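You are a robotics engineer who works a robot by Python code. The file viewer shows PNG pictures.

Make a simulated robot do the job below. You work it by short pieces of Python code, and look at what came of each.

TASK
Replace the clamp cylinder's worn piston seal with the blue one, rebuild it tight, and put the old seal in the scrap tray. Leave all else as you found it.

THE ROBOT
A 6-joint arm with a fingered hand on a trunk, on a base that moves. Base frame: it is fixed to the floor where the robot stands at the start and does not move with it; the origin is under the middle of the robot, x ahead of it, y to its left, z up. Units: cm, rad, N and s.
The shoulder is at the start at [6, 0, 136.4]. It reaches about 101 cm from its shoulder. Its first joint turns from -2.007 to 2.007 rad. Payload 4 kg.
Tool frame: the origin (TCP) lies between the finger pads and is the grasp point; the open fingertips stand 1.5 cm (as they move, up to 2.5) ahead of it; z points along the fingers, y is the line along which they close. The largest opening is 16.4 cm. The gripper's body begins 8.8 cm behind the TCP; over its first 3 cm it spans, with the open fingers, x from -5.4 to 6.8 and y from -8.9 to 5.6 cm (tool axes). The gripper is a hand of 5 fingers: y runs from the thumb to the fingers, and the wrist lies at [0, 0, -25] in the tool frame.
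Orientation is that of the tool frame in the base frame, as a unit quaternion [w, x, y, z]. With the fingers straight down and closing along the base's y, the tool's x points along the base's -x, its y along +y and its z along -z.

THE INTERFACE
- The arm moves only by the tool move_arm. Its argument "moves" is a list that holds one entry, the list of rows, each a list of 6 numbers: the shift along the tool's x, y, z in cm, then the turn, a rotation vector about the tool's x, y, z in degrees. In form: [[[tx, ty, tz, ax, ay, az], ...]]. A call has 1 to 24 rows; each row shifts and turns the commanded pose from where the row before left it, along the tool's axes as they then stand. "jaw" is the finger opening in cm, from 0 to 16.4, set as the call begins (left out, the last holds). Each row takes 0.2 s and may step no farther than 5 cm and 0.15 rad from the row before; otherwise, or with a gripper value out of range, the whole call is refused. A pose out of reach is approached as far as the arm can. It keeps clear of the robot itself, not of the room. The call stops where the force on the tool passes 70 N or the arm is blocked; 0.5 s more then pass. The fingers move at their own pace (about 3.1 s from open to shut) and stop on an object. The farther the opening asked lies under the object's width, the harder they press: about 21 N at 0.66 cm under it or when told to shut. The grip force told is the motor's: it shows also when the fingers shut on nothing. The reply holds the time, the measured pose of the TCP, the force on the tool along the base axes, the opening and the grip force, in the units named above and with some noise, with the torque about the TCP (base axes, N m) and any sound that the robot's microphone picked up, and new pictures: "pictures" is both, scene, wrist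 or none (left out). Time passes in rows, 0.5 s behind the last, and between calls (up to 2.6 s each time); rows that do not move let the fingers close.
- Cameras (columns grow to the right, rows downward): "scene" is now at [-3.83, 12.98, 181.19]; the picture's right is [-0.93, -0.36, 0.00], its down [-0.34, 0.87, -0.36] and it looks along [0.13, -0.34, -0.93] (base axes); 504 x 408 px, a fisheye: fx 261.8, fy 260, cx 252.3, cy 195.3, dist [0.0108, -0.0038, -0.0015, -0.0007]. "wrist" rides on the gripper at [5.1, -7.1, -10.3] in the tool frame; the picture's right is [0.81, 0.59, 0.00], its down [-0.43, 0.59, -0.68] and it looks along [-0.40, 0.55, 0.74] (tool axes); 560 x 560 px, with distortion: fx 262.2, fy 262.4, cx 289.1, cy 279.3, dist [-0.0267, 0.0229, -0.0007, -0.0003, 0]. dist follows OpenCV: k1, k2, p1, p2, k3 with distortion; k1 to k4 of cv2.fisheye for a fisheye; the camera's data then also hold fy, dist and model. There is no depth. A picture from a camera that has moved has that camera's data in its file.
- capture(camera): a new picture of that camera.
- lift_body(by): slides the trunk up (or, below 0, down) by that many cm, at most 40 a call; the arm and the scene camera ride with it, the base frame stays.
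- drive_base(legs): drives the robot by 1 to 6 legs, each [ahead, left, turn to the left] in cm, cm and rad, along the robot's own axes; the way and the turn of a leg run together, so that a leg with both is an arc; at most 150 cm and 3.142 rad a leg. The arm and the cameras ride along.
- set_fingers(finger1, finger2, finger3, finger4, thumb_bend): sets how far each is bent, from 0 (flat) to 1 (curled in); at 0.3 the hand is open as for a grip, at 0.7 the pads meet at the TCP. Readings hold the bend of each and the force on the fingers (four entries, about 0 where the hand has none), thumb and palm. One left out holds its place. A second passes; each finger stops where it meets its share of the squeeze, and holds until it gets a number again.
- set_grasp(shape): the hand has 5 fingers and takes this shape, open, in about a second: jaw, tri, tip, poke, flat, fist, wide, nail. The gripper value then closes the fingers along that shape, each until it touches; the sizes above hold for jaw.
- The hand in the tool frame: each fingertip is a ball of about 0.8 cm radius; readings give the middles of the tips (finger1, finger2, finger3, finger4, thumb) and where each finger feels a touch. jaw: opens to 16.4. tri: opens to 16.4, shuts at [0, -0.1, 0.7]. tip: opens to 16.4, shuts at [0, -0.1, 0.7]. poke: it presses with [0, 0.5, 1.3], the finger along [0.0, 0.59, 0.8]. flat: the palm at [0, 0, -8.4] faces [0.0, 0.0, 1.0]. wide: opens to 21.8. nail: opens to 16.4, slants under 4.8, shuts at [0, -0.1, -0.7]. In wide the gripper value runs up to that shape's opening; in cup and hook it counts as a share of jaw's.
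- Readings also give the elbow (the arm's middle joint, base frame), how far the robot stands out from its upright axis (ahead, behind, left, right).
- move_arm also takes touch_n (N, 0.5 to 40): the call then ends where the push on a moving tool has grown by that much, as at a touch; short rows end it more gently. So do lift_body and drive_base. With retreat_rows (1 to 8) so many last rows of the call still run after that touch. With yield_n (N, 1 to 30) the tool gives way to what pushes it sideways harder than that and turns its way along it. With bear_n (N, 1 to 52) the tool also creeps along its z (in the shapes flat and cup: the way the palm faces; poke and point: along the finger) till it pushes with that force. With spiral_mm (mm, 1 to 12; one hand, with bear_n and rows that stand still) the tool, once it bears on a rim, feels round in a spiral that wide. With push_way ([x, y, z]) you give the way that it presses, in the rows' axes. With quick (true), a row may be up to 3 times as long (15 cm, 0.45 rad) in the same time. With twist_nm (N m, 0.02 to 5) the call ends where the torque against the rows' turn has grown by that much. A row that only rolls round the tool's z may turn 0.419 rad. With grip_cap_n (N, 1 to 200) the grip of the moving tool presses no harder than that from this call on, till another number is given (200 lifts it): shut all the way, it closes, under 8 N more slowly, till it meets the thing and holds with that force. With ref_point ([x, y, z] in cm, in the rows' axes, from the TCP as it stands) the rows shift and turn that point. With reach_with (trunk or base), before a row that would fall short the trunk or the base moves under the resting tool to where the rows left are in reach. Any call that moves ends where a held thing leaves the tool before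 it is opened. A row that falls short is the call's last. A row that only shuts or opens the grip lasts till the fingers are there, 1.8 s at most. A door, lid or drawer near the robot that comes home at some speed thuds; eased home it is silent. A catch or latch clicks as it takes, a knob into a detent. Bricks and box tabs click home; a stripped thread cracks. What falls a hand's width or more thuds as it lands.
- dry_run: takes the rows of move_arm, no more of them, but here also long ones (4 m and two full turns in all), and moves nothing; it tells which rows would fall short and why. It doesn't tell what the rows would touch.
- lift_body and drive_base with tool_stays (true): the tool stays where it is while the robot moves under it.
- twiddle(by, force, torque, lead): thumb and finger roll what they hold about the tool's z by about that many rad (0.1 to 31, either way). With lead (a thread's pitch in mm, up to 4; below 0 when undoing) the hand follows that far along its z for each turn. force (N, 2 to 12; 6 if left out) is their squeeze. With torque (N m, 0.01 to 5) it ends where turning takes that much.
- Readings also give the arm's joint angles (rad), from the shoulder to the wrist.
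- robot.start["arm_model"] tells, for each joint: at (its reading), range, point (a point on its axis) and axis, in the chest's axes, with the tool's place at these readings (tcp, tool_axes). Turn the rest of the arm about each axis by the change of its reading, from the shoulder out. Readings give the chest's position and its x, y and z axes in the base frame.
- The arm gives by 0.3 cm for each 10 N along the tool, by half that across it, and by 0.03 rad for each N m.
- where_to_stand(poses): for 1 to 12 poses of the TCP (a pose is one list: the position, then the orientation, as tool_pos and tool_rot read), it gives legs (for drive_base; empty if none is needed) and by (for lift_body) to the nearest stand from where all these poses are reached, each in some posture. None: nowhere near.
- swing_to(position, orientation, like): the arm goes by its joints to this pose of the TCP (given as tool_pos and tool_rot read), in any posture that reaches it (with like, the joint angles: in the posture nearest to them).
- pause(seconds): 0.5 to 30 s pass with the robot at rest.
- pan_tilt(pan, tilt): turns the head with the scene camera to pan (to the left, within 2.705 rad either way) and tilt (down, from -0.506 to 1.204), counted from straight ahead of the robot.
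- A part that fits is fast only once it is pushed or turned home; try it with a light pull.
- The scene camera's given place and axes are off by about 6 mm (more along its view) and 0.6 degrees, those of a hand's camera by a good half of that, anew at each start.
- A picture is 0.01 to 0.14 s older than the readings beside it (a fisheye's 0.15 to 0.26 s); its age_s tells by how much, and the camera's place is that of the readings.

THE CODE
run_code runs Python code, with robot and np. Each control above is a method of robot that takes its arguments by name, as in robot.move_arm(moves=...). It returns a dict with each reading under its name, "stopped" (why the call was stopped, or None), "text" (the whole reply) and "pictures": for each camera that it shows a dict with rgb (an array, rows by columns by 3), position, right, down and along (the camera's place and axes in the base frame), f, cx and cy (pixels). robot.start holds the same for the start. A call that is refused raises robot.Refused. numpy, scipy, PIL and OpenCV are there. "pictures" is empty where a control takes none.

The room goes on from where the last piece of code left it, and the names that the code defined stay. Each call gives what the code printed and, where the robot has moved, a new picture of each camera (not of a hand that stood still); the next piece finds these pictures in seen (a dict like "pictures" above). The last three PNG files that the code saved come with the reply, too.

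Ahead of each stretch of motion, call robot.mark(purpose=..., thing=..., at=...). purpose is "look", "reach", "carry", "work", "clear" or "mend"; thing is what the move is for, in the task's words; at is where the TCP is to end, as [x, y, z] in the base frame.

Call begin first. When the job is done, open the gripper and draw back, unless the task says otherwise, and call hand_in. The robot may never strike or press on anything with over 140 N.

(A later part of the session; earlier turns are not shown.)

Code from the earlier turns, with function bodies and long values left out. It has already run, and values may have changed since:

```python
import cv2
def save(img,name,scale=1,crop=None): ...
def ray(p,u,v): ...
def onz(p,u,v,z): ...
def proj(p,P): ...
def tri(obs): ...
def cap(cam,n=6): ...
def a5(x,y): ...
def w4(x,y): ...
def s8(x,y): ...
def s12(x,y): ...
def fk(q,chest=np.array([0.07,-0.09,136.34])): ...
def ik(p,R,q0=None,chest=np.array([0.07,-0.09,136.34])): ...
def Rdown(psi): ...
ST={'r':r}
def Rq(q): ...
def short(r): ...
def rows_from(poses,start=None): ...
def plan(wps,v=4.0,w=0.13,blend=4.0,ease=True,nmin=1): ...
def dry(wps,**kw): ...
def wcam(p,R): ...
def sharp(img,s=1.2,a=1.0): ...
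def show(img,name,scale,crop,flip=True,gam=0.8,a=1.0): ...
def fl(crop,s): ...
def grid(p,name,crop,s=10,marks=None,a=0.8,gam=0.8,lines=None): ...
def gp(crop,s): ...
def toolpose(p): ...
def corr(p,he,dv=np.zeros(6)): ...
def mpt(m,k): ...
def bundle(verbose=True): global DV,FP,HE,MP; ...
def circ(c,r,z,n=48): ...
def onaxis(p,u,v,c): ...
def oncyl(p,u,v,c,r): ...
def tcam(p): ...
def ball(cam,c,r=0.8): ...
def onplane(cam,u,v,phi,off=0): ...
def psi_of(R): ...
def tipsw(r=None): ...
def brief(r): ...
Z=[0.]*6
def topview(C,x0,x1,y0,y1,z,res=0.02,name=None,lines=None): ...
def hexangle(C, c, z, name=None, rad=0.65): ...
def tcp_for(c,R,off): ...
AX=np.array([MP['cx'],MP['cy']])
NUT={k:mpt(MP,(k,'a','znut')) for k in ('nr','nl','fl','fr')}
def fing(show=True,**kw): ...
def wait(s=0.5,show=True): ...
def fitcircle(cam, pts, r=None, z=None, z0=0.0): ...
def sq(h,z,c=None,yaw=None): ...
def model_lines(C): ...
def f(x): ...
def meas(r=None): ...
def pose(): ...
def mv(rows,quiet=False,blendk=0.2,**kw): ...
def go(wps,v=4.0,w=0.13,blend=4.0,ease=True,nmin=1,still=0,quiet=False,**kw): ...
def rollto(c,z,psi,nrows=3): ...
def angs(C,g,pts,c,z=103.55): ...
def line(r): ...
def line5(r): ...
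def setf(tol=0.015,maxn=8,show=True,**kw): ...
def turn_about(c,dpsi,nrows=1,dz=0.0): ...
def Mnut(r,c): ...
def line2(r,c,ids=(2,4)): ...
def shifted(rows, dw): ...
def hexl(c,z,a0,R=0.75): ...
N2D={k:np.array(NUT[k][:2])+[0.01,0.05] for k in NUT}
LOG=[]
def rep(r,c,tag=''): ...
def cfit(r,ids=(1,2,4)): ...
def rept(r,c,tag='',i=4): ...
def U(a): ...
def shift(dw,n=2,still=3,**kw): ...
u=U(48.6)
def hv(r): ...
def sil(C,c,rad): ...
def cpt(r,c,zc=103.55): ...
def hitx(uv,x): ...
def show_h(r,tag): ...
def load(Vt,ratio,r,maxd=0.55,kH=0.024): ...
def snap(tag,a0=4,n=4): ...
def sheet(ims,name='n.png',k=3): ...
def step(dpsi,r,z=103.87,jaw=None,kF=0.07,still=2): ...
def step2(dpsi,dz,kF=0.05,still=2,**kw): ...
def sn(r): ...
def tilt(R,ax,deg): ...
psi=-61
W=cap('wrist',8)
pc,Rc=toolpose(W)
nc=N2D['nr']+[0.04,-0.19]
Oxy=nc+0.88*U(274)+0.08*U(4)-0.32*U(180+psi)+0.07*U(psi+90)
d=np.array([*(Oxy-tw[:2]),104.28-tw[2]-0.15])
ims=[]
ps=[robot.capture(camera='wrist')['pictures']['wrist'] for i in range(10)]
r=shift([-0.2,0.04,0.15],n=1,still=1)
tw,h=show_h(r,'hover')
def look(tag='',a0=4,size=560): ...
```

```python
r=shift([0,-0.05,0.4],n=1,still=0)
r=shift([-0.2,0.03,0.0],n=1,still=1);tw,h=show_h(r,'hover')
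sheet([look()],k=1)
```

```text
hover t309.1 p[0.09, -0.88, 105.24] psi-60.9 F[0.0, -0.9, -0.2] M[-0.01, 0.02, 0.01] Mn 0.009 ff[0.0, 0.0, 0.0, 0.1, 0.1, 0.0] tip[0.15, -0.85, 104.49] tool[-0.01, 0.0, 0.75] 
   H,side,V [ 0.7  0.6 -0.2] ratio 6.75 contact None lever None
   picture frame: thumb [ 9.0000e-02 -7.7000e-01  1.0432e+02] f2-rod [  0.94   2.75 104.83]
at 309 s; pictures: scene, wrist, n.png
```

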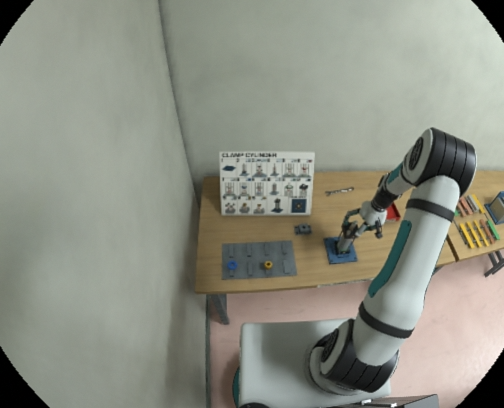

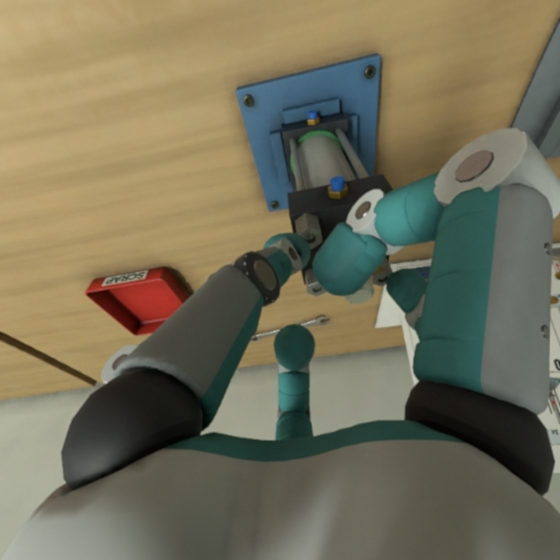

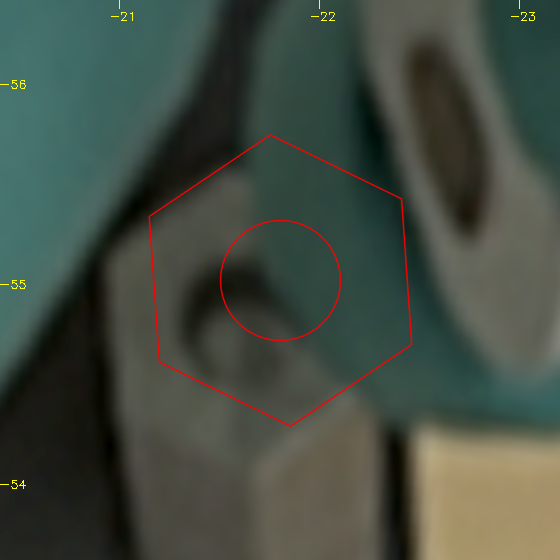

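```python
nc=N2D['nr']+[0.0,-0.06]
r=shift([*(u*0.04),-0.6],n=3);tw,h=show_h(r,'dn')
ims=[look('dn')]
if h[2]<10 and tw[2]>104.05:
    r=shift([*(u*0.05),-0.25],n=1);tw,h=show_h(r,'dn');ims.append(look('dn2'))
sheet(ims,k=2)
```

```text
dn t310.4 p[0.09, -0.95, 104.86] psi-60.9 F[-2.9, -1.1, 8.5] M[0.06, 0.04, -0.01] Mn -0.038 ff[0.1, 0.0, 0.1, 0.1, 8.8, 0.0] tip[0.38, -0.76, 104.4] tool[0.02, 0.3, 0.49] touch5[0.28, -0.53, 103.47] 
   H,side,V [ 2.7 -1.4  8.5] ratio 0.32 contact [-0.05 -0.08] lever 0.02
   picture frame: thumb [  0.31  -0.93 104.4 ] f2-rod [  0.89   2.56 104.61]
dn t311.3 p[-0.01, -1.06, 104.81] psi-60.9 F[-4.1, -2.4, 12.0] M[0.02, 0.03, 0.0] Mn -0.043 ff[0.0, 0.1, 0.0, 0.0, 12.6, 0.0] tip[0.34, -0.89, 104.5] tool[-0.02, 0.36, 0.34] touch5[0.25, -0.43, 103.46] 
   H,side,V [ 4.5 -1.5 12. ] ratio 0.37 contact [ 0.08 -0.6 ] lever 0.46
   picture frame: thumb [  0.4   -0.91 104.52] f2-rod [  0.91   2.59 104.57]
at 311 s; pictures: scene, wrist, n.png
```

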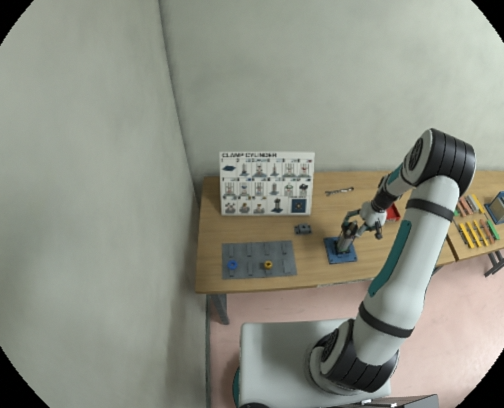

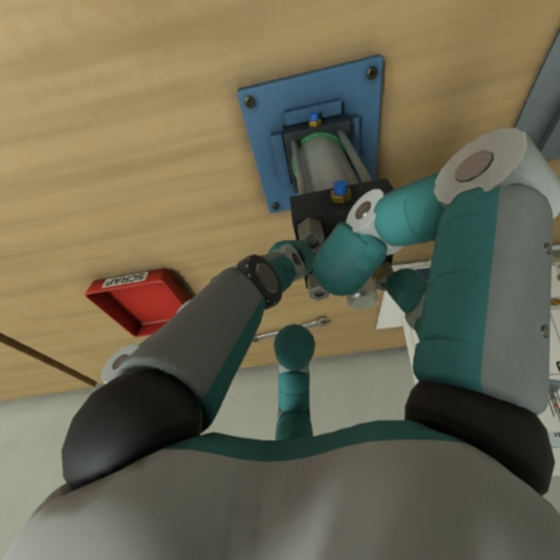

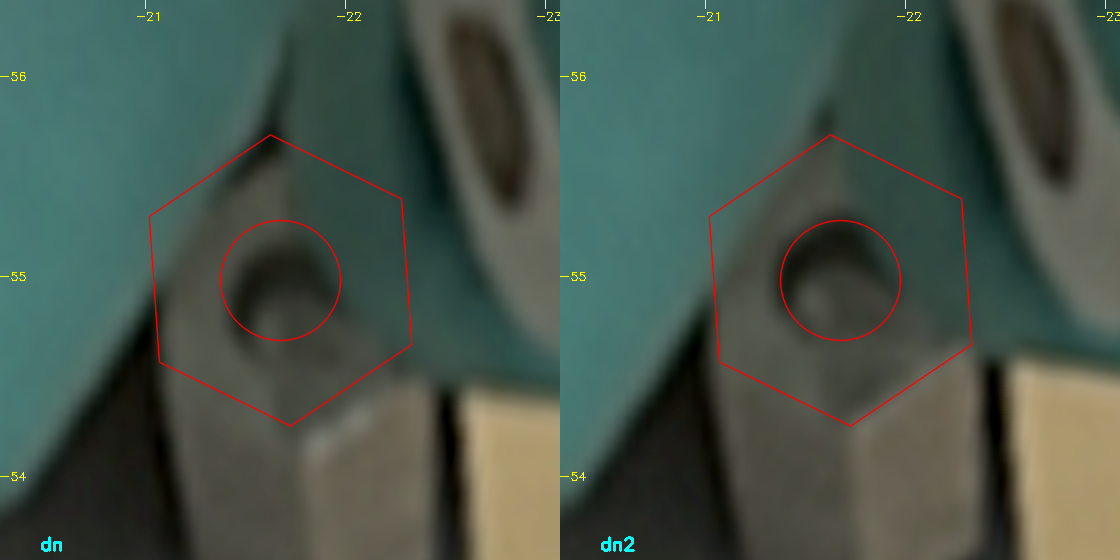

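```python
ims=[]
r,tw,h=load(26,0.33,r,kH=0.03)
r=robot.set_fingers(finger2=0.62);ST['r']=r;tw,h=show_h(r,'f2');print(r['bend'],r['fingertips'][1]);ims.append(look('f2'))
if r['finger forces'][1]<5 and tw[2]>104.05:
    r=robot.set_fingers(finger2=0.62);ST['r']=r;tw,h=show_h(r,'f2');print(r['bend'],r['fingertips'][1]);ims.append(look('f2b'))
sheet(ims,k=2)
```

```text
ld t312.8 p[0.37, -0.96, 104.5] psi-60.8 F[-0.3, -2.3, 14.1] M[0.42, -0.21, 0.13] Mn 0.119 ff[0.0, 6.5, 0.0, 0.0, 7.1, 0.1] tip[0.96, -0.65, 104.31] tool[-0.02, 0.64, 0.26] touch2[3.65, 5.12, 103.66] touch5[0.48, -0.3, 103.69] 
   H,side,V [ 1.9  1.3 14.1] ratio 0.14 contact [1.92 2.4 ] lever -0.15
f2 t314.1 p[0.5, -0.89, 104.55] psi-60.9 F[2.5, -0.5, 13.2] M[0.58, -0.32, 0.02] Mn 0.04 ff[0.0, 10.0, 0.0, 0.0, 4.7, 0.0] tip[0.96, -0.68, 104.27] tool[-0.04, 0.47, 0.33] touch2[3.61, 5.07, 103.68] touch5[0.38, -0.34, 103.66] 
   H,side,V [-1.3  2.2 13.2] ratio -0.1 contact [2.71 3.53] lever -0.3
[0.75, 0.43, 0.75, 0.76, 0.86] [3.67, 5.22, 0.69]
   picture frame: thumb [  0.96  -0.59 104.11] f2-rod [  1.31   2.69 104.29]
at 314 s; pictures: scene, wrist, n.png
```

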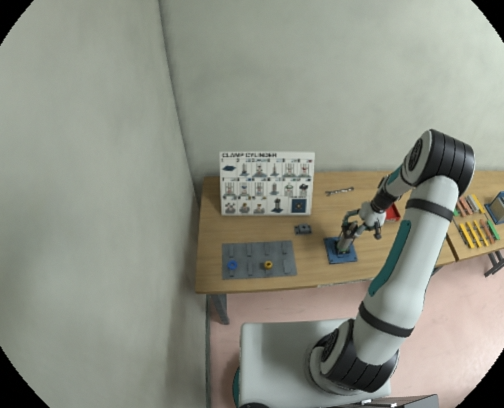

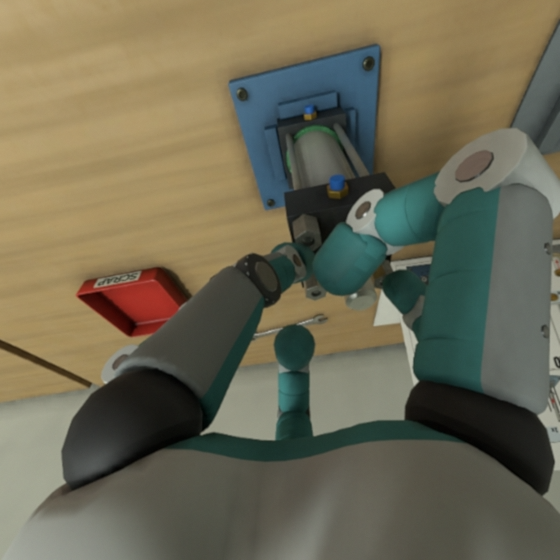

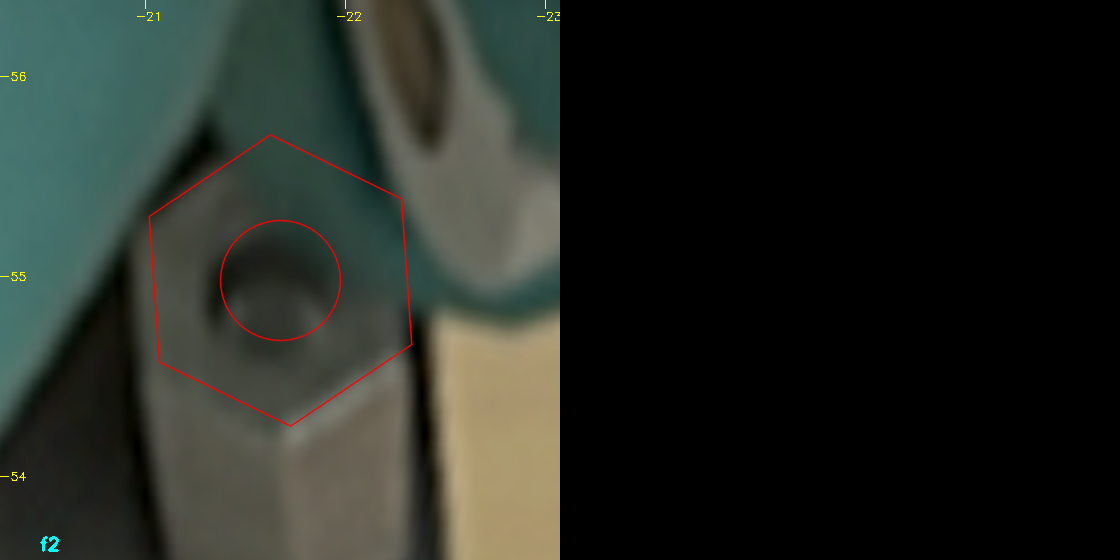

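```python
nc=N2D['nr']+[0.0,-0.04]
robot.mark(purpose='clear',thing='near-right nut',at=[nc[0],nc[1],108.6])
r=shift([0,0,0.7],n=2,still=0);ST['cmd']=meas(r);p,R=pose()
r=go([(p+[0,0,2.2],R),(np.array([*nc,108.7]),Rdown(-44))],v=1.6,blend=0.8,quiet=True)
r=robot.set_grasp(shape='jaw');ST['r']=r
robot.mark(purpose='reach',thing='near-right nut',at=[nc[0],nc[1],103.75])
r=mv([Z],quiet=True,jaw=2.1)
r=mv([Z]*3,quiet=True);rep(r,nc,'above')
def look2(tag='',a0=4,size=420,c=None):
    c=nc if c is None else c
    W=cap('wrist',6);C=corr(W,HE);pc,Rc=toolpose(W)
    im=topview(C,c[0]-1.4,c[0]+1.4,c[1]-1.4,c[1]+1.4,103.55,res=2.8/size,lines=[hexl(c,103.55,a0,0.73),circ(pc[:2],0.08,103.55)])
    cv2.putText(im,tag,(40,size-10),0,0.6,(0,255,255),2);return im[:size,:size]
sheet([look2('nr'),look2('nl',c=N2D['nl'])],k=2)
```

```text
above t321.6 p[0.25, 0.03, 108.48] psi-44.2 F[0.3, -0.2, 0.2] M[-0.02, 0.01, -0.07] Mn -0.071 ff[0.1, 0.0, 0.1, 0.0, 0.0] r[1.55, 1.92, 2.09, 1.9, 1.71] a[152.0, 74.0, 8.0, -54.0, -126.0] z[107.77, 107.87, 107.84, 107.83, 107.84] tool[[1.65, -0.61, 0.72], [1.07, 1.5, 0.6], [-1.13, 1.46, 0.63], [-1.71, -0.53, 0.65], [-0.09, -1.88, 0.65]]
at 322 s; pictures: scene, wrist, n.png
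```

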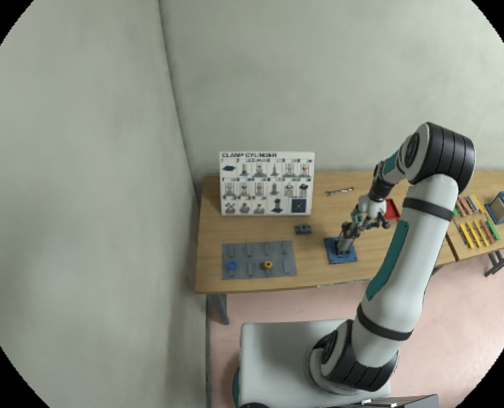

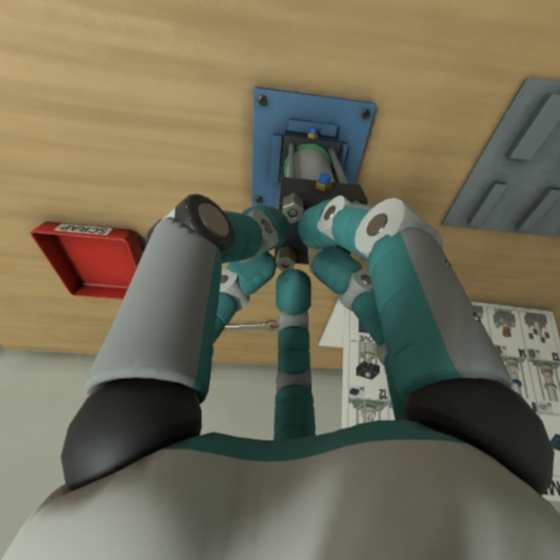

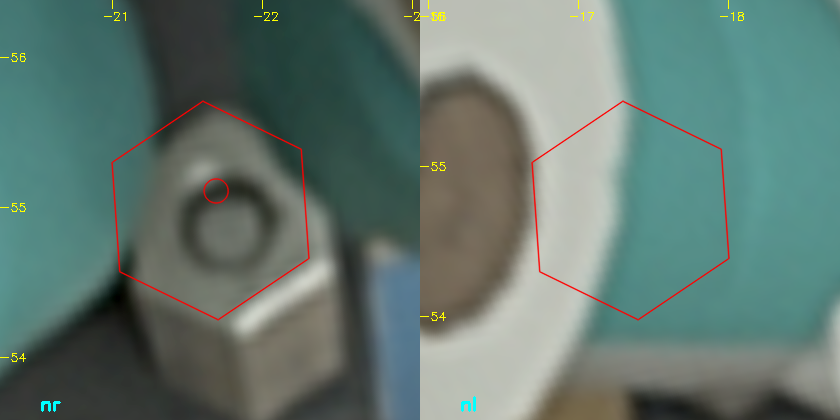

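```python
p,R=meas();ST['cmd']=(p,R)
q=p+np.array([-0.22,-0.1,0])
r=go([(np.array([q[0],q[1],107.3]),Rdown(-42)),(np.array([q[0],q[1],103.8]),Rdown(-42))],v=0.5,blend=0.3,still=2,quiet=True,touch_n=5);rep(r,nc,'down');print(r.get('touch'))
sheet([look2('down')],k=1)
```

```text
down t324.4 p[-0.25, -0.03, 103.82] psi-42.1 F[-0.0, 0.3, 0.2] M[0.01, 0.0, 0.0] Mn -0.001 ff[0.1, 0.0, 0.0, 0.1, 0.0] r[1.98, 1.81, 1.59, 1.71, 2.07] a[162.0, 91.0, 11.0, -67.0, -134.0] z[103.1, 103.13, 103.19, 103.18, 103.18] tool[[1.65, -0.61, 0.72], [1.07, 1.51, 0.68], [-1.13, 1.46, 0.63], [-1.71, -0.53, 0.65], [-0.09, -1.88, 0.65]] 
None
at 324 s; pictures: scene, wrist, n.png
```

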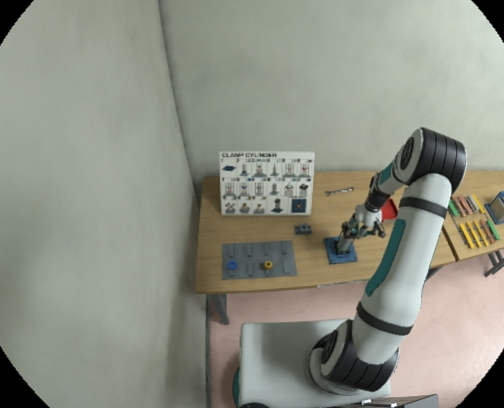

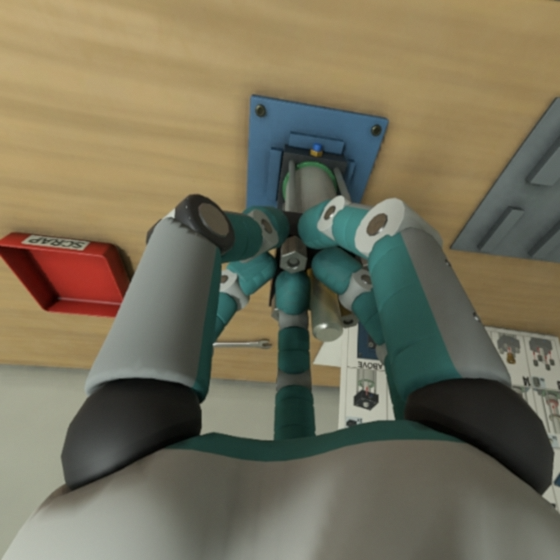

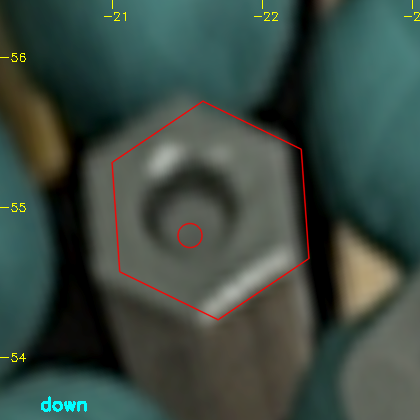

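```python
p,R=meas();d=R.T@np.array([0.14,0,-0.03])
r=mv([list(d)+[0,0,7]]+[Z]*4,quiet=True,jaw=0.2);rep(r,nc,'grip');print(r['grasp_force'],r['grip_width'],r.get('touch'))
r=mv([Z]*4,quiet=True);rep(r,nc,'hold');print(r['grasp_force'],r['grip_width'])
sheet([look2('grip')],k=1)
```

```text
grip t326.8 p[0.02, 0.11, 104.95] psi-49.0 F[-1.3, 0.3, 7.6] M[0.03, -0.04, -0.02] Mn -0.019 ff[0.1, 0.2, 0.0, 0.0, 0.1] r[0.66, 0.97, 0.8, 0.58, 0.29] a[144.0, 76.0, 5.0, -56.0, -155.0] z[104.5, 104.43, 104.43, 104.54, 104.6] tool[[0.57, -0.24, 0.45], [0.49, 0.71, 0.52], [-0.53, 0.56, 0.53], [-0.64, -0.16, 0.41], [0.01, -0.37, 0.35]] stopped in row 5: the force on the tool passed its limit at 118 N (the readings are from after the stop); the commanded pose is now the measured one
20.3 0.59 None
hold t327.7 p[-0.0, 0.11, 104.96] psi-49.0 F[-0.3, 0.0, 2.9] M[0.03, -0.02, 0.02] Mn 0.02 ff[0.1, 0.1, 0.1, 0.0, 0.1] r[0.65, 0.97, 0.78, 0.57, 0.31] a[130.0, 77.0, 6.0, -58.0, -156.0] z[104.43, 104.44, 104.44, 104.56, 104.61] tool[[0.57, -0.06, 0.52], [0.49, 0.71, 0.52], [-0.53, 0.56, 0.53], [-0.64, -0.16, 0.41], [0.01, -0.37, 0.35]] 
21.1 0.59
at 328 s; hardest force stop 118 N; pictures: scene, wrist, n.png
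```

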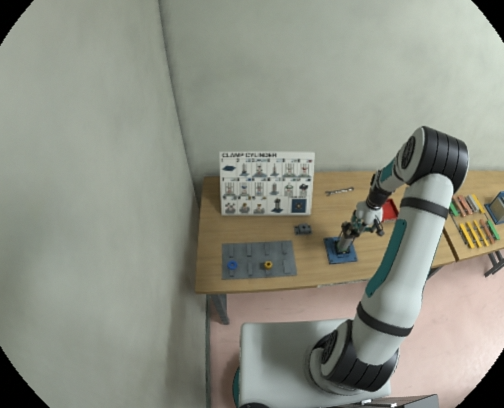

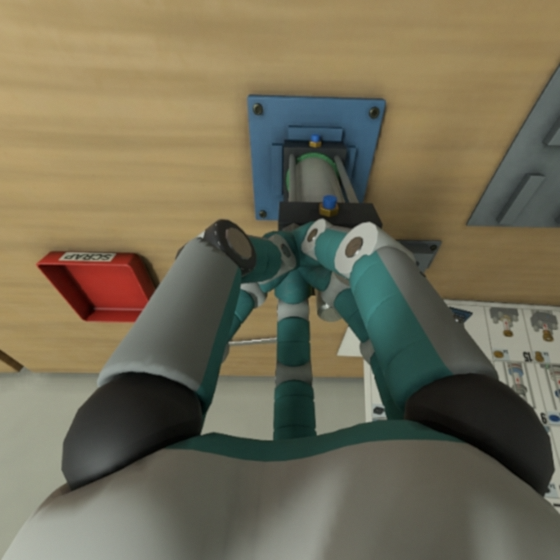

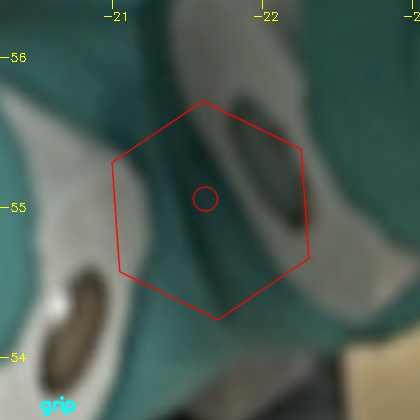

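```python
robot.mark(purpose='work',thing='near-right nut (press and turn)',at=[nc[0]-0.12,nc[1]-0.08,104.8])
r=shift([-0.06,-0.09,0.25],n=1,still=0)
r=shift([-0.06,-0.09,-0.35],n=2,still=2);rad,zz,F=rep(r,nc,'dn')
for i in range(5):
    d=np.array([*np.clip(F[:2]*0.012,-0.06,0.06),-min(0.36,(52-F[2])*0.033)])
    r=shift(d,n=2,still=2);rad,zz,F=rep(r,nc,'ld')
    if F[2]>47 or rad.max()>1.12 or zz.min()<104.05 or r['stopped']: break
```

```text
dn t329.7 p[0.06, -0.26, 105.25] psi-49.0 F[0.0, 2.2, 9.8] M[0.09, 0.01, -0.03] Mn -0.029 ff[0.1, 23.2, 0.1, 0.1, 0.0] r[0.54, 0.39, 1.14, 1.22, 0.78] a[170.0, 70.0, -25.0, -72.0, -132.0] z[104.15, 104.25, 104.39, 104.39, 104.62] tool[[0.66, -0.22, 1.09], [0.43, 0.46, 1.0], [-0.8, 0.59, 0.87], [-0.88, -0.36, 0.87], [0.14, -0.65, 0.63]] 
ld t331.0 p[-0.11, -0.1, 105.17] psi-49.0 F[-0.2, 2.4, 17.8] M[0.12, -0.01, 0.02] Mn 0.017 ff[0.1, 0.0, 0.1, 0.0, 0.1] r[0.71, 0.43, 0.77, 0.9, 0.78] a[170.0, 80.0, -10.0, -81.0, -140.0] z[104.17, 104.14, 104.28, 104.32, 104.55] tool[[0.56, -0.3, 0.99], [0.28, 0.48, 1.03], [-0.59, 0.63, 0.9], [-0.75, -0.34, 0.85], [0.02, -0.64, 0.62]] 
ld t331.9 p[-0.08, -0.09, 105.15] psi-48.9 F[-0.6, 3.4, 21.8] M[0.17, 0.0, 0.0] Mn -0.003 ff[0.1, 0.0, 0.1, 0.1, 0.0] r[0.68, 0.45, 0.83, 0.87, 0.67] a[168.0, 76.0, -14.0, -77.0, -139.0] z[104.15, 104.12, 104.29, 104.43, 104.53] tool[[0.56, -0.3, 0.99], [0.28, 0.48, 1.03], [-0.66, 0.59, 0.87], [-0.74, -0.3, 0.72], [0.02, -0.56, 0.62]] 
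ld t332.8 p[-0.08, -0.07, 105.14] psi-48.8 F[-0.2, 2.9, 30.9] M[0.22, 0.01, 0.04] Mn 0.038 ff[0.1, 65.2, 0.0, 0.0, 0.1] r[0.68, 0.47, 0.83, 0.85, 0.76] a[167.0, 77.0, -12.0, -77.0, -137.0] z[104.14, 104.11, 104.28, 104.42, 104.46] tool[[0.56, -0.3, 0.99], [0.28, 0.48, 1.03], [-0.66, 0.59, 0.87], [-0.74, -0.3, 0.72], [-0.02, -0.66, 0.67]] 
ld t333.7 p[-0.07, -0.05, 105.13] psi-49.0 F[-1.0, 1.9, 37.5] M[0.15, 0.03, 0.03] Mn 0.028 ff[0.1, 69.8, 0.1, 0.0, 0.0] r[0.58, 0.49, 0.84, 0.83, 0.74] a[166.0, 75.0, -11.0, -76.0, -138.0] z[104.14, 104.1, 104.27, 104.42, 104.45] tool[[0.48, -0.26, 0.98], [0.28, 0.48, 1.03], [-0.66, 0.59, 0.87], [-0.74, -0.3, 0.72], [-0.02, -0.66, 0.67]] 
ld t334.6 p[-0.03, -0.03, 105.07] psi-49.0 F[-1.1, 2.1, 45.7] M[0.2, 0.01, 0.06] Mn 0.059 ff[0.1, 76.5, 0.0, 0.0, 0.0] r[0.55, 0.52, 0.88, 0.89, 0.69] a[163.0, 71.0, -9.0, -76.0, -136.0] z[104.08, 104.04, 104.22, 104.24, 104.39] tool[[0.48, -0.26, 0.98], [0.28, 0.48, 1.03], [-0.66, 0.59, 0.87], [-0.78, -0.37, 0.84], [-0.02, -0.66, 0.67]]
at 335 s; pictures: scene, wrist
```

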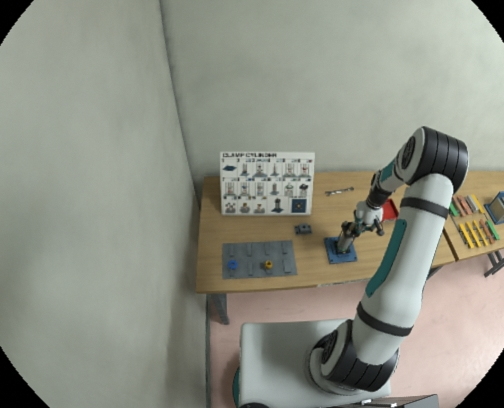

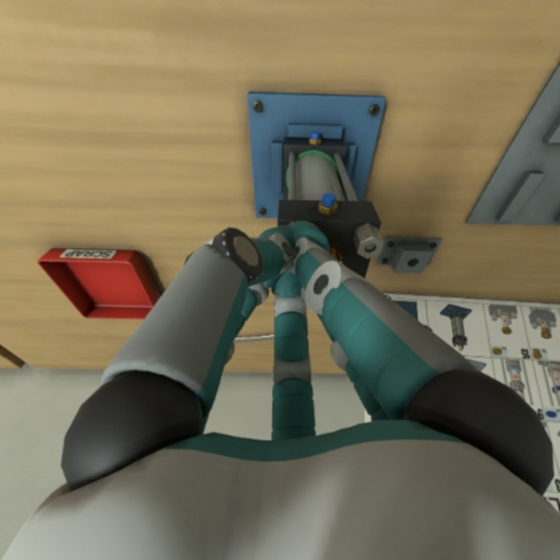

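```python
r=mv([[0,0,0,0,0,-12]]*2,quiet=True);rad,zz,F=rep(r,nc,'tw');print(r.get('touch'))
r=mv([Z]*2,quiet=True);rad,zz,F=rep(r,nc,'hold');print(r.get('touch'))
W=cap('wrist',6);C=corr(W,HE)
grid(C,'w.png',(220,170,400,330),s=6,lines=[proj(C,hexl(nc,102.2,4,0.73))])
```

```text
tw t335.5 p[0.14, -0.04, 105.01] psi-25.3 F[-0.9, 4.1, 45.7] M[0.22, 0.07, -0.09] Mn -0.085 ff[0.1, 67.8, 1.3, 0.1, 0.0] r[0.34, 0.45, 0.88, 0.93, 0.55] a[168.0, 60.0, -6.0, -55.0, -100.0] z[104.05, 104.16, 104.25, 104.35, 104.32] tool[[0.49, -0.1, 0.95], [0.12, 0.42, 0.85], [-0.68, 0.26, 0.77], [-0.65, -0.49, 0.67], [0.01, -0.55, 0.69]] 
[None, [0.2, 0.3, 1.3], [-1.09, 2.34, -1.01], None, None]
hold t336.0 p[0.13, -0.06, 105.0] psi-24.8 F[0.1, 4.2, 45.0] M[0.25, -0.03, -0.04] Mn -0.035 ff[0.0, 74.4, 1.5, 0.1, 0.1] r[0.43, 0.43, 0.88, 0.94, 0.57] a[161.0, 60.0, -7.0, -56.0, -100.0] z[104.07, 104.15, 104.25, 104.34, 104.31] tool[[0.59, -0.05, 0.92], [0.12, 0.42, 0.85], [-0.68, 0.26, 0.77], [-0.65, -0.49, 0.67], [0.01, -0.55, 0.69]] 
[None, [0.23, 0.24, 1.38], [-1.11, 2.27, -0.96], None, None]
at 336 s; pictures: scene, wrist, w.png
```

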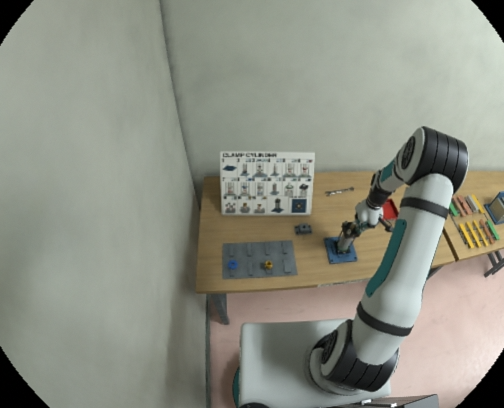

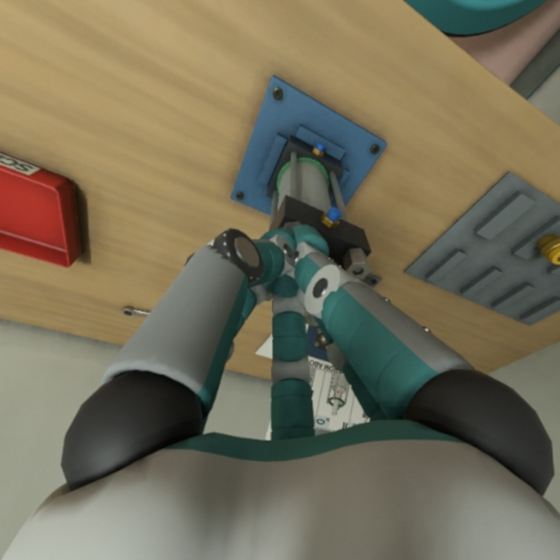

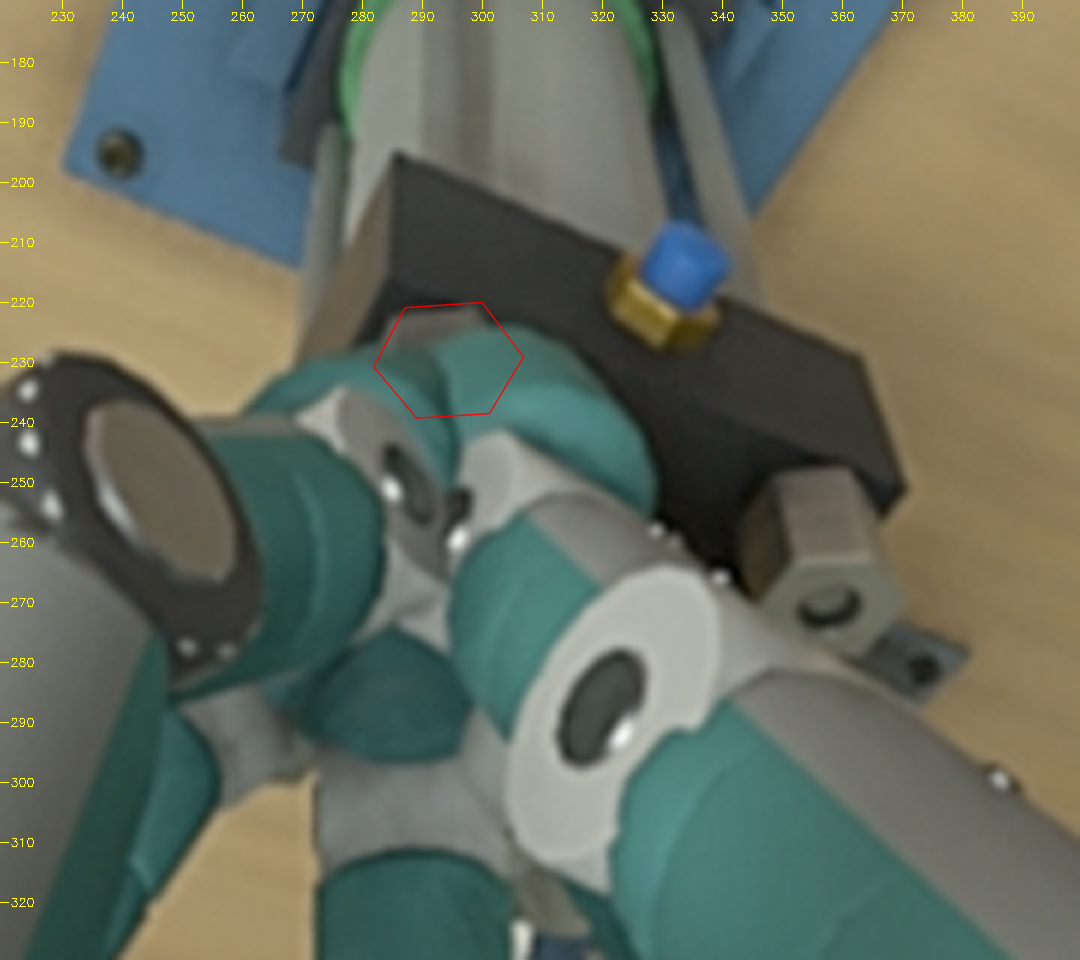

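```python
robot.mark(purpose='reach',thing='near-right nut',at=[nc[0],nc[1],103.75])
r=mv([[0,0,-0.6,0,0,0]]*3,quiet=True);ST['cmd']=meas(r);p,R=pose()
r=go([(np.array([nc[0]-0.03,nc[1]+0.03,105.6]),Rdown(-43))],v=0.3,still=3,quiet=True,jaw=2.0);rep(r,nc,'open')
sheet([look2('open')],k=1)
```

```text
open t339.0 p[-0.1, 0.01, 105.14] psi-43.2 F[-0.3, 0.5, 0.0] M[0.02, -0.01, -0.05] Mn -0.05 ff[0.0, 0.0, 0.1, 0.0, 0.1] r[1.89, 1.74, 1.72, 1.77, 1.86] a[156.0, 83.0, 12.0, -65.0, -137.0] z[104.46, 104.54, 104.45, 104.42, 104.36] tool[[1.7, -0.55, 0.69], [0.95, 1.47, 0.59], [-1.07, 1.47, 0.68], [-1.72, -0.6, 0.72], [0.04, -1.79, 0.79]]
at 339 s; pictures: scene, wrist, n.png
```

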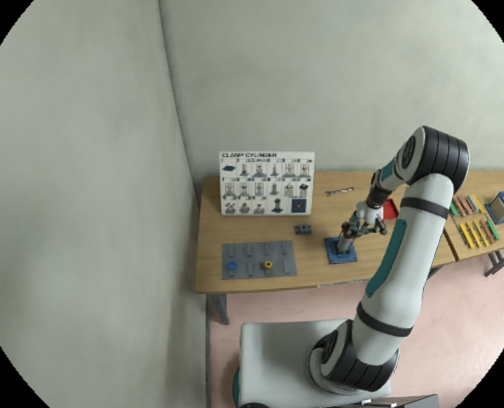

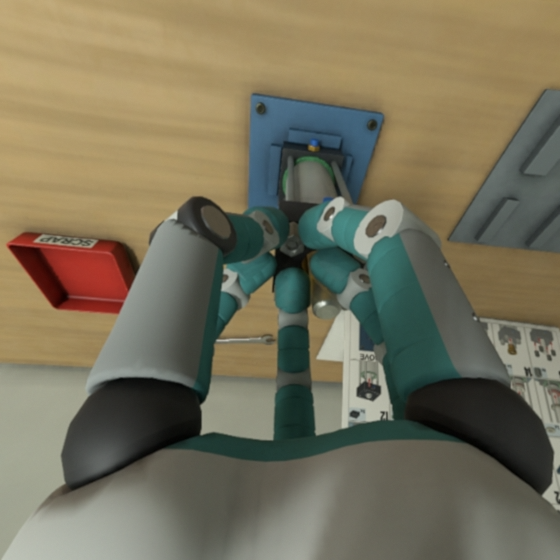

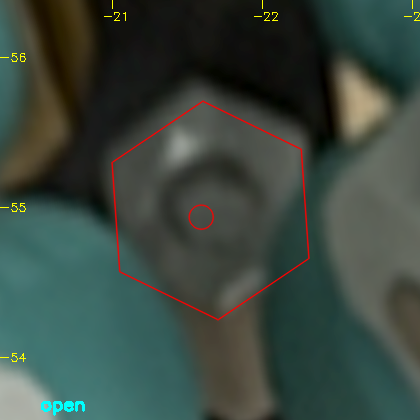

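```python
p,R=meas();ST['cmd']=(p,R)
r=mv([list(R.T@np.array([0.07,-0.02,-0.5]))+[0,0,1]]+[[0,0,0.35,0,0,0]]*2+[[0,0,0.12,0,0,0]]*6,quiet=True,touch_n=3);rep(r,nc,'down');print(r.get('touch'))
r=mv([Z]*5,quiet=True,jaw=0.0,grip_cap_n=7,bear_n=4);rep(r,nc,'cap7');print(r['grasp_force'],r['grip_width'],r.get('touch'))
sheet([look2('cap7')],k=1)
```

```text
down t341.2 p[0.09, 0.04, 103.67] psi-44.2 F[0.8, 0.9, 6.0] M[0.04, 0.01, 0.01] Mn 0.01 ff[0.1, 0.5, 1.2, 0.0, 0.0] r[1.73, 1.81, 1.79, 1.83, 1.7] a[151.0, 76.0, 12.0, -60.0, -134.0] z[102.98, 103.08, 103.06, 102.95, 102.88] tool[[1.7, -0.55, 0.69], [0.95, 1.47, 0.59], [-0.96, 1.4, 0.61], [-1.72, -0.6, 0.72], [0.04, -1.79, 0.79]] 
[None, [1.01, 1.3, 1.46], [-1.0, 1.32, 1.51], None, None]
cap7 t343.1 p[-0.09, 0.0, 103.94] psi-44.3 F[-2.1, 0.2, 7.0] M[0.01, 0.01, 0.0] Mn -0.0 ff[8.1, 7.0, 8.6, 8.6, 7.1] r[0.68, 0.86, 1.05, 1.01, 0.86] a[151.0, 100.0, 27.0, -80.0, -137.0] z[103.21, 103.47, 103.08, 103.16, 103.35] tool[[0.59, -0.11, 0.73], [0.63, 0.56, 0.47], [-0.41, 1.06, 0.85], [-0.89, -0.52, 0.78], [-0.03, -0.79, 0.59]] 
6.6 0.0 [[0.43, -0.16, 0.77], [0.41, 0.45, 0.68], [-0.5, 0.71, 1.03], [-0.7, -0.29, 0.87], [-0.03, -0.52, 0.58]]
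at 343 s; pictures: scene, wrist, n.png
```

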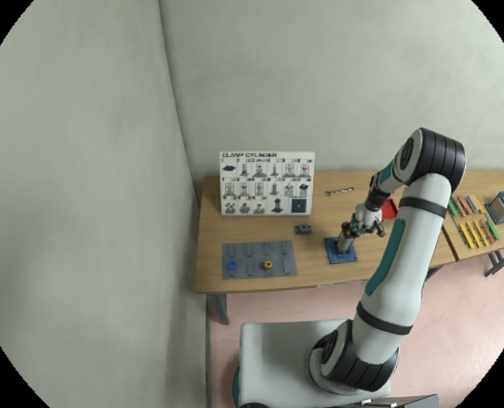

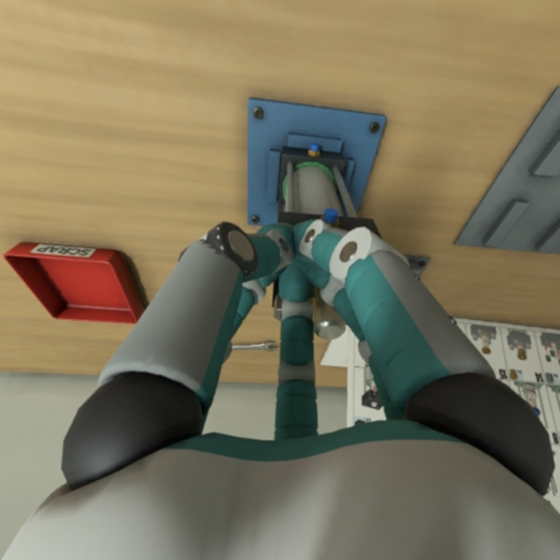

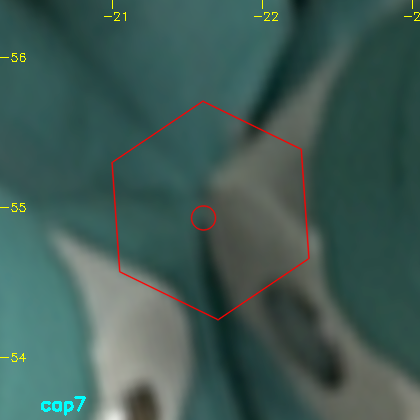

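```python
robot.mark(purpose='work',thing='near-right nut (undo)',at=[nc[0],nc[1],103.9])
for i in range(2):
    r=mv([[0,0,0,0,0,-6]]*2+[Z],quiet=True,bear_n=4);rad,zz,F=rep(r,nc,'tw');print('   ',r['grasp_force'],r.get('touch'))
    if r['stopped'] or np.hypot(*F[:2])>5: break
W=cap('wrist',6);C=corr(W,HE)
grid(C,'w.png',(220,170,400,350),s=5,lines=[proj(C,hexl(nc,102.2,4,0.73)),proj(C,sq(2.9,102.2))])
```

```text
tw t344.2 p[-0.09, -0.01, 103.95] psi-32.4 F[-3.6, 0.2, 4.0] M[0.0, 0.05, -0.23] Mn -0.231 ff[9.6, 7.6, 12.5, 9.5, 8.6] r[0.72, 0.79, 0.92, 0.97, 0.82] a[162.0, 98.0, 24.0, -74.0, -124.0] z[103.23, 103.35, 103.17, 103.19, 103.25] tool[[0.62, -0.12, 0.73], [0.43, 0.66, 0.6], [-0.59, 0.83, 0.77], [-0.81, -0.58, 0.76], [-0.06, -0.76, 0.7]] 
    7.0 [[0.56, 0.01, 0.86], [0.34, 0.45, 0.84], [-0.57, 0.69, 0.87], [-0.78, -0.31, 1.24], [-0.07, -0.44, 0.75]]
tw t345.3 p[-0.13, -0.1, 103.98] psi-21.1 F[-2.9, -1.3, 4.5] M[0.28, 0.2, -0.54] Mn -0.541 ff[12.4, 10.7, 22.9, 9.4, 9.2] r[0.83, 0.95, 1.04, 0.87, 0.9] a[164.0, 119.0, 16.0, -70.0, -113.0] z[103.3, 103.29, 103.13, 103.15, 103.28] tool[[0.73, 0.06, 0.69], [0.63, 0.75, 0.7], [-0.92, 0.77, 0.84], [-0.67, -0.52, 0.82], [-0.06, -0.76, 0.7]] 
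    6.8 [[0.65, 0.08, 0.87], [0.46, 0.58, 0.99], [-1.53, 2.83, -1.6], [-0.69, -0.27, 1.02], [-0.14, -0.6, 0.79]]
at 345 s; pictures: scene, wrist, w.png
```

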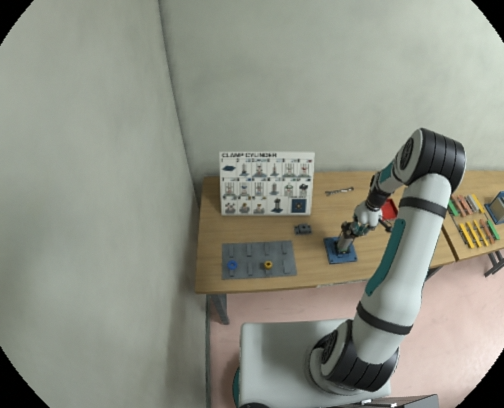

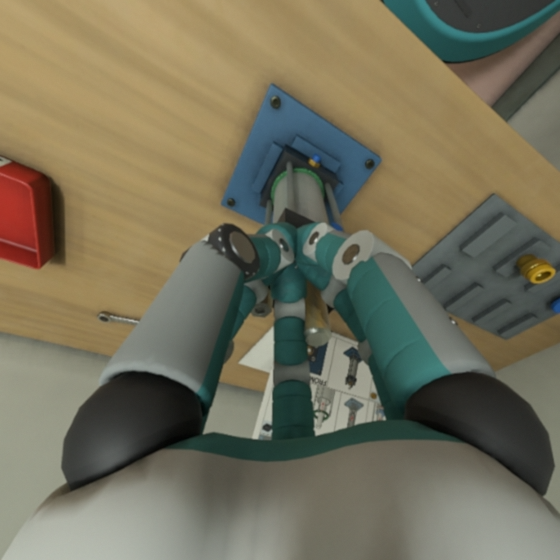

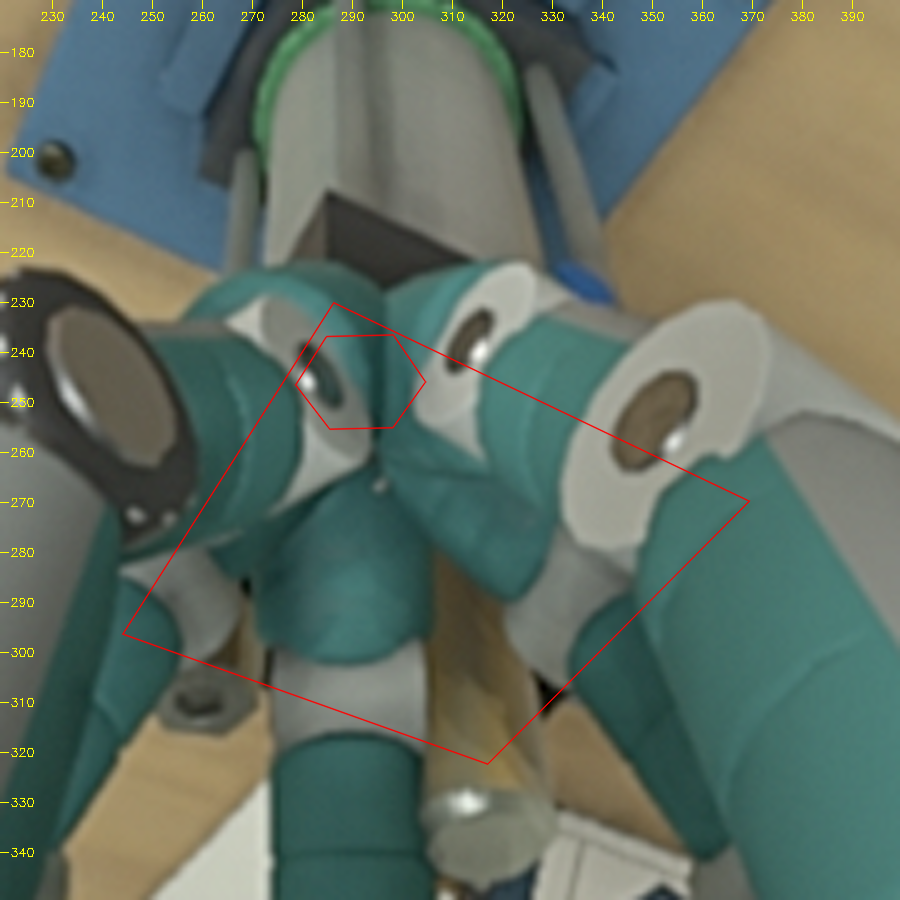

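```python
robot.mark(purpose='clear',thing='near-right nut',at=[nc[0],nc[1],103.95])
r=mv([[0,0,0,0,0,3],[0,0,0,0,0,5],[0,0,-0.05,0,0,6],[0,0,-0.05,0,0,7],Z],quiet=True,jaw=2.0);rep(r,nc,'open')
sheet([look2('open',size=600)],k=1)
```

```text
open t347.5 p[-0.05, 0.04, 103.98] psi-40.8 F[-0.5, 0.7, -0.1] M[0.03, 0.01, 0.0] Mn -0.0 ff[0.1, 0.0, 0.0, 0.0, 0.1] r[1.88, 1.82, 1.83, 1.87, 1.79] a[157.0, 85.0, 18.0, -56.0, -132.0] z[103.35, 103.37, 103.33, 103.24, 103.24] tool[[1.72, -0.58, 0.64], [1.0, 1.48, 0.61], [-1.03, 1.56, 0.64], [-1.87, -0.5, 0.73], [-0.04, -1.79, 0.74]]
at 348 s; pictures: scene, wrist, n.png
```

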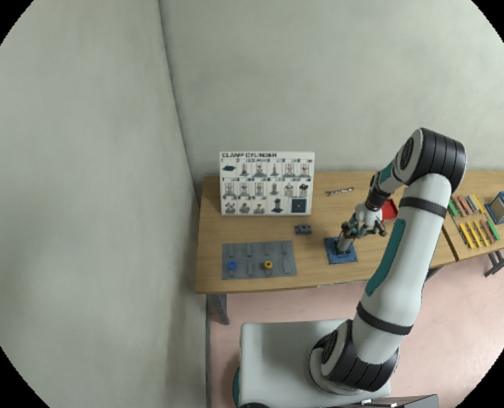

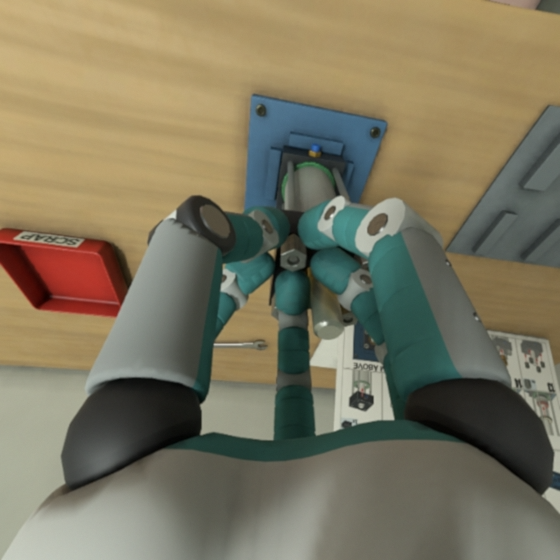

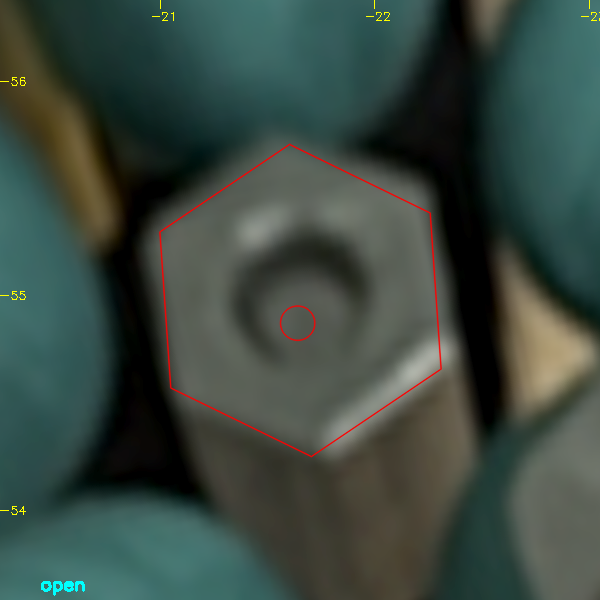

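```python
def rep5(r,tag):
    rad,zz,F=rep(r,nc,tag);p,R=meas(r);T=r.get('touch') or [None]*5
    tw=[None if t is None else (lambda w:(round(float(np.hypot(*(w[:2]-p[:2]))),2),round(float(w[2]),2)))(p+R@np.array(t)) for t in T]
    print('    gf',r['grasp_force'],'w',r['grip_width'],'touch r,z',tw);return rad,zz,F
robot.mark(purpose='reach',thing='near-right nut',at=[nc[0],nc[1],103.7])
p,R=meas()
r=mv([list(R.T@np.array([0.1,-0.02,-0.12]))+[0,0,4.5]]+[[0,0,0.12,0,0,4.5]]+[[0,0,0.1,0,0,0]]*3,quiet=True,touch_n=3);rep5(r,'down')
r=mv([Z]*3,quiet=True,jaw=0.0,grip_cap_n=7,bear_n=5);rad,zz,F=rep5(r,'cap7')
if zz.max()<103.6:
    r=mv([Z]*3,quiet=True,grip_cap_n=10,bear_n=5);rad,zz,F=rep5(r,'cap10')
```

```text
down t348.8 p[0.16, -0.08, 103.63] psi-50.0 F[0.7, 0.4, 4.7] M[0.02, -0.11, 0.03] Mn 0.031 ff[0.0, 0.0, 0.1, 0.0, 0.0] r[1.64, 1.73, 1.89, 2.08, 1.74] a[148.0, 72.0, 1.0, -62.0, -133.0] z[103.0, 103.03, 103.01, 102.9, 102.9] tool[[1.72, -0.58, 0.64], [1.07, 1.41, 0.59], [-1.03, 1.4, 0.61], [-1.87, -0.5, 0.73], [-0.04, -1.79, 0.74]] 
    gf 0.0 w 2.13 touch r,z [None, None, None, None, None]
cap7 t350.3 p[-0.04, -0.12, 103.91] psi-50.0 F[-2.2, -1.0, 10.3] M[0.1, 0.02, 0.01] Mn 0.008 ff[5.1, 8.1, 6.1, 5.5, 5.7] r[0.9, 1.0, 1.02, 0.86, 0.71] a[166.0, 96.0, -21.0, -80.0, -137.0] z[103.41, 103.11, 103.26, 103.09, 103.22] tool[[0.79, -0.41, 0.51], [0.89, 0.68, 0.8], [-0.83, 0.61, 0.64], [-0.68, -0.32, 0.82], [0.02, -0.6, 0.7]] 
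    gf 6.1 w 0.0 touch r,z [(0.7, 103.32), (0.83, 102.82), (0.78, 102.78), (0.49, 102.98), (0.39, 103.21)]
cap10 t351.1 p[-0.02, -0.13, 103.94] psi-50.1 F[-3.6, -3.0, 5.9] M[0.05, -0.03, 0.0] Mn -0.004 ff[9.8, 11.6, 10.8, 10.0, 11.6] r[0.83, 1.04, 0.94, 0.69, 0.61] a[166.0, 101.0, -27.0, -81.0, -135.0] z[103.41, 103.11, 103.28, 103.16, 103.34] tool[[0.75, -0.39, 0.54], [0.99, 0.61, 0.83], [-0.79, 0.47, 0.65], [-0.51, -0.25, 0.78], [0.03, -0.5, 0.6]] 
    gf 9.6 w 0.0 touch r,z [(0.59, 103.03), (0.97, 102.65), (0.71, 102.73), (0.47, 103.11), (0.43, 103.24)]
at 351 s; pictures: scene, wrist
```

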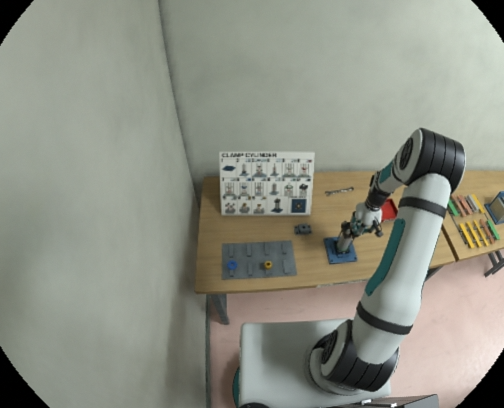

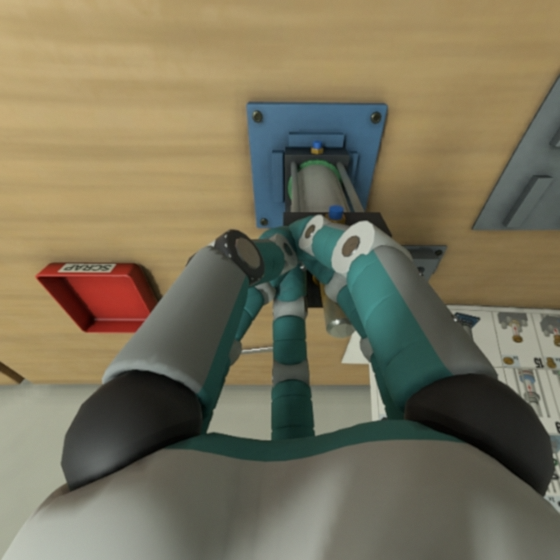

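```python
W=cap('wrist',8);C=corr(W,HE)
L=[proj(C,hexl(N2D[k],103.55,4,0.73)) for k in NUT]+[proj(C,sq(2.9,102.2)),proj(C,sq(2.9,99.66)),proj(C,circ(AX,0.8,106.3)),proj(C,circ(AX,2.65,88.9))]
grid(C,'w.png',(210,110,420,360),s=5,lines=L)
S=cap('scene',6);grid(S,'s.png',(315,200,385,275),s=12)
```

```text
at 351 s; pictures: w.png, s.png
```

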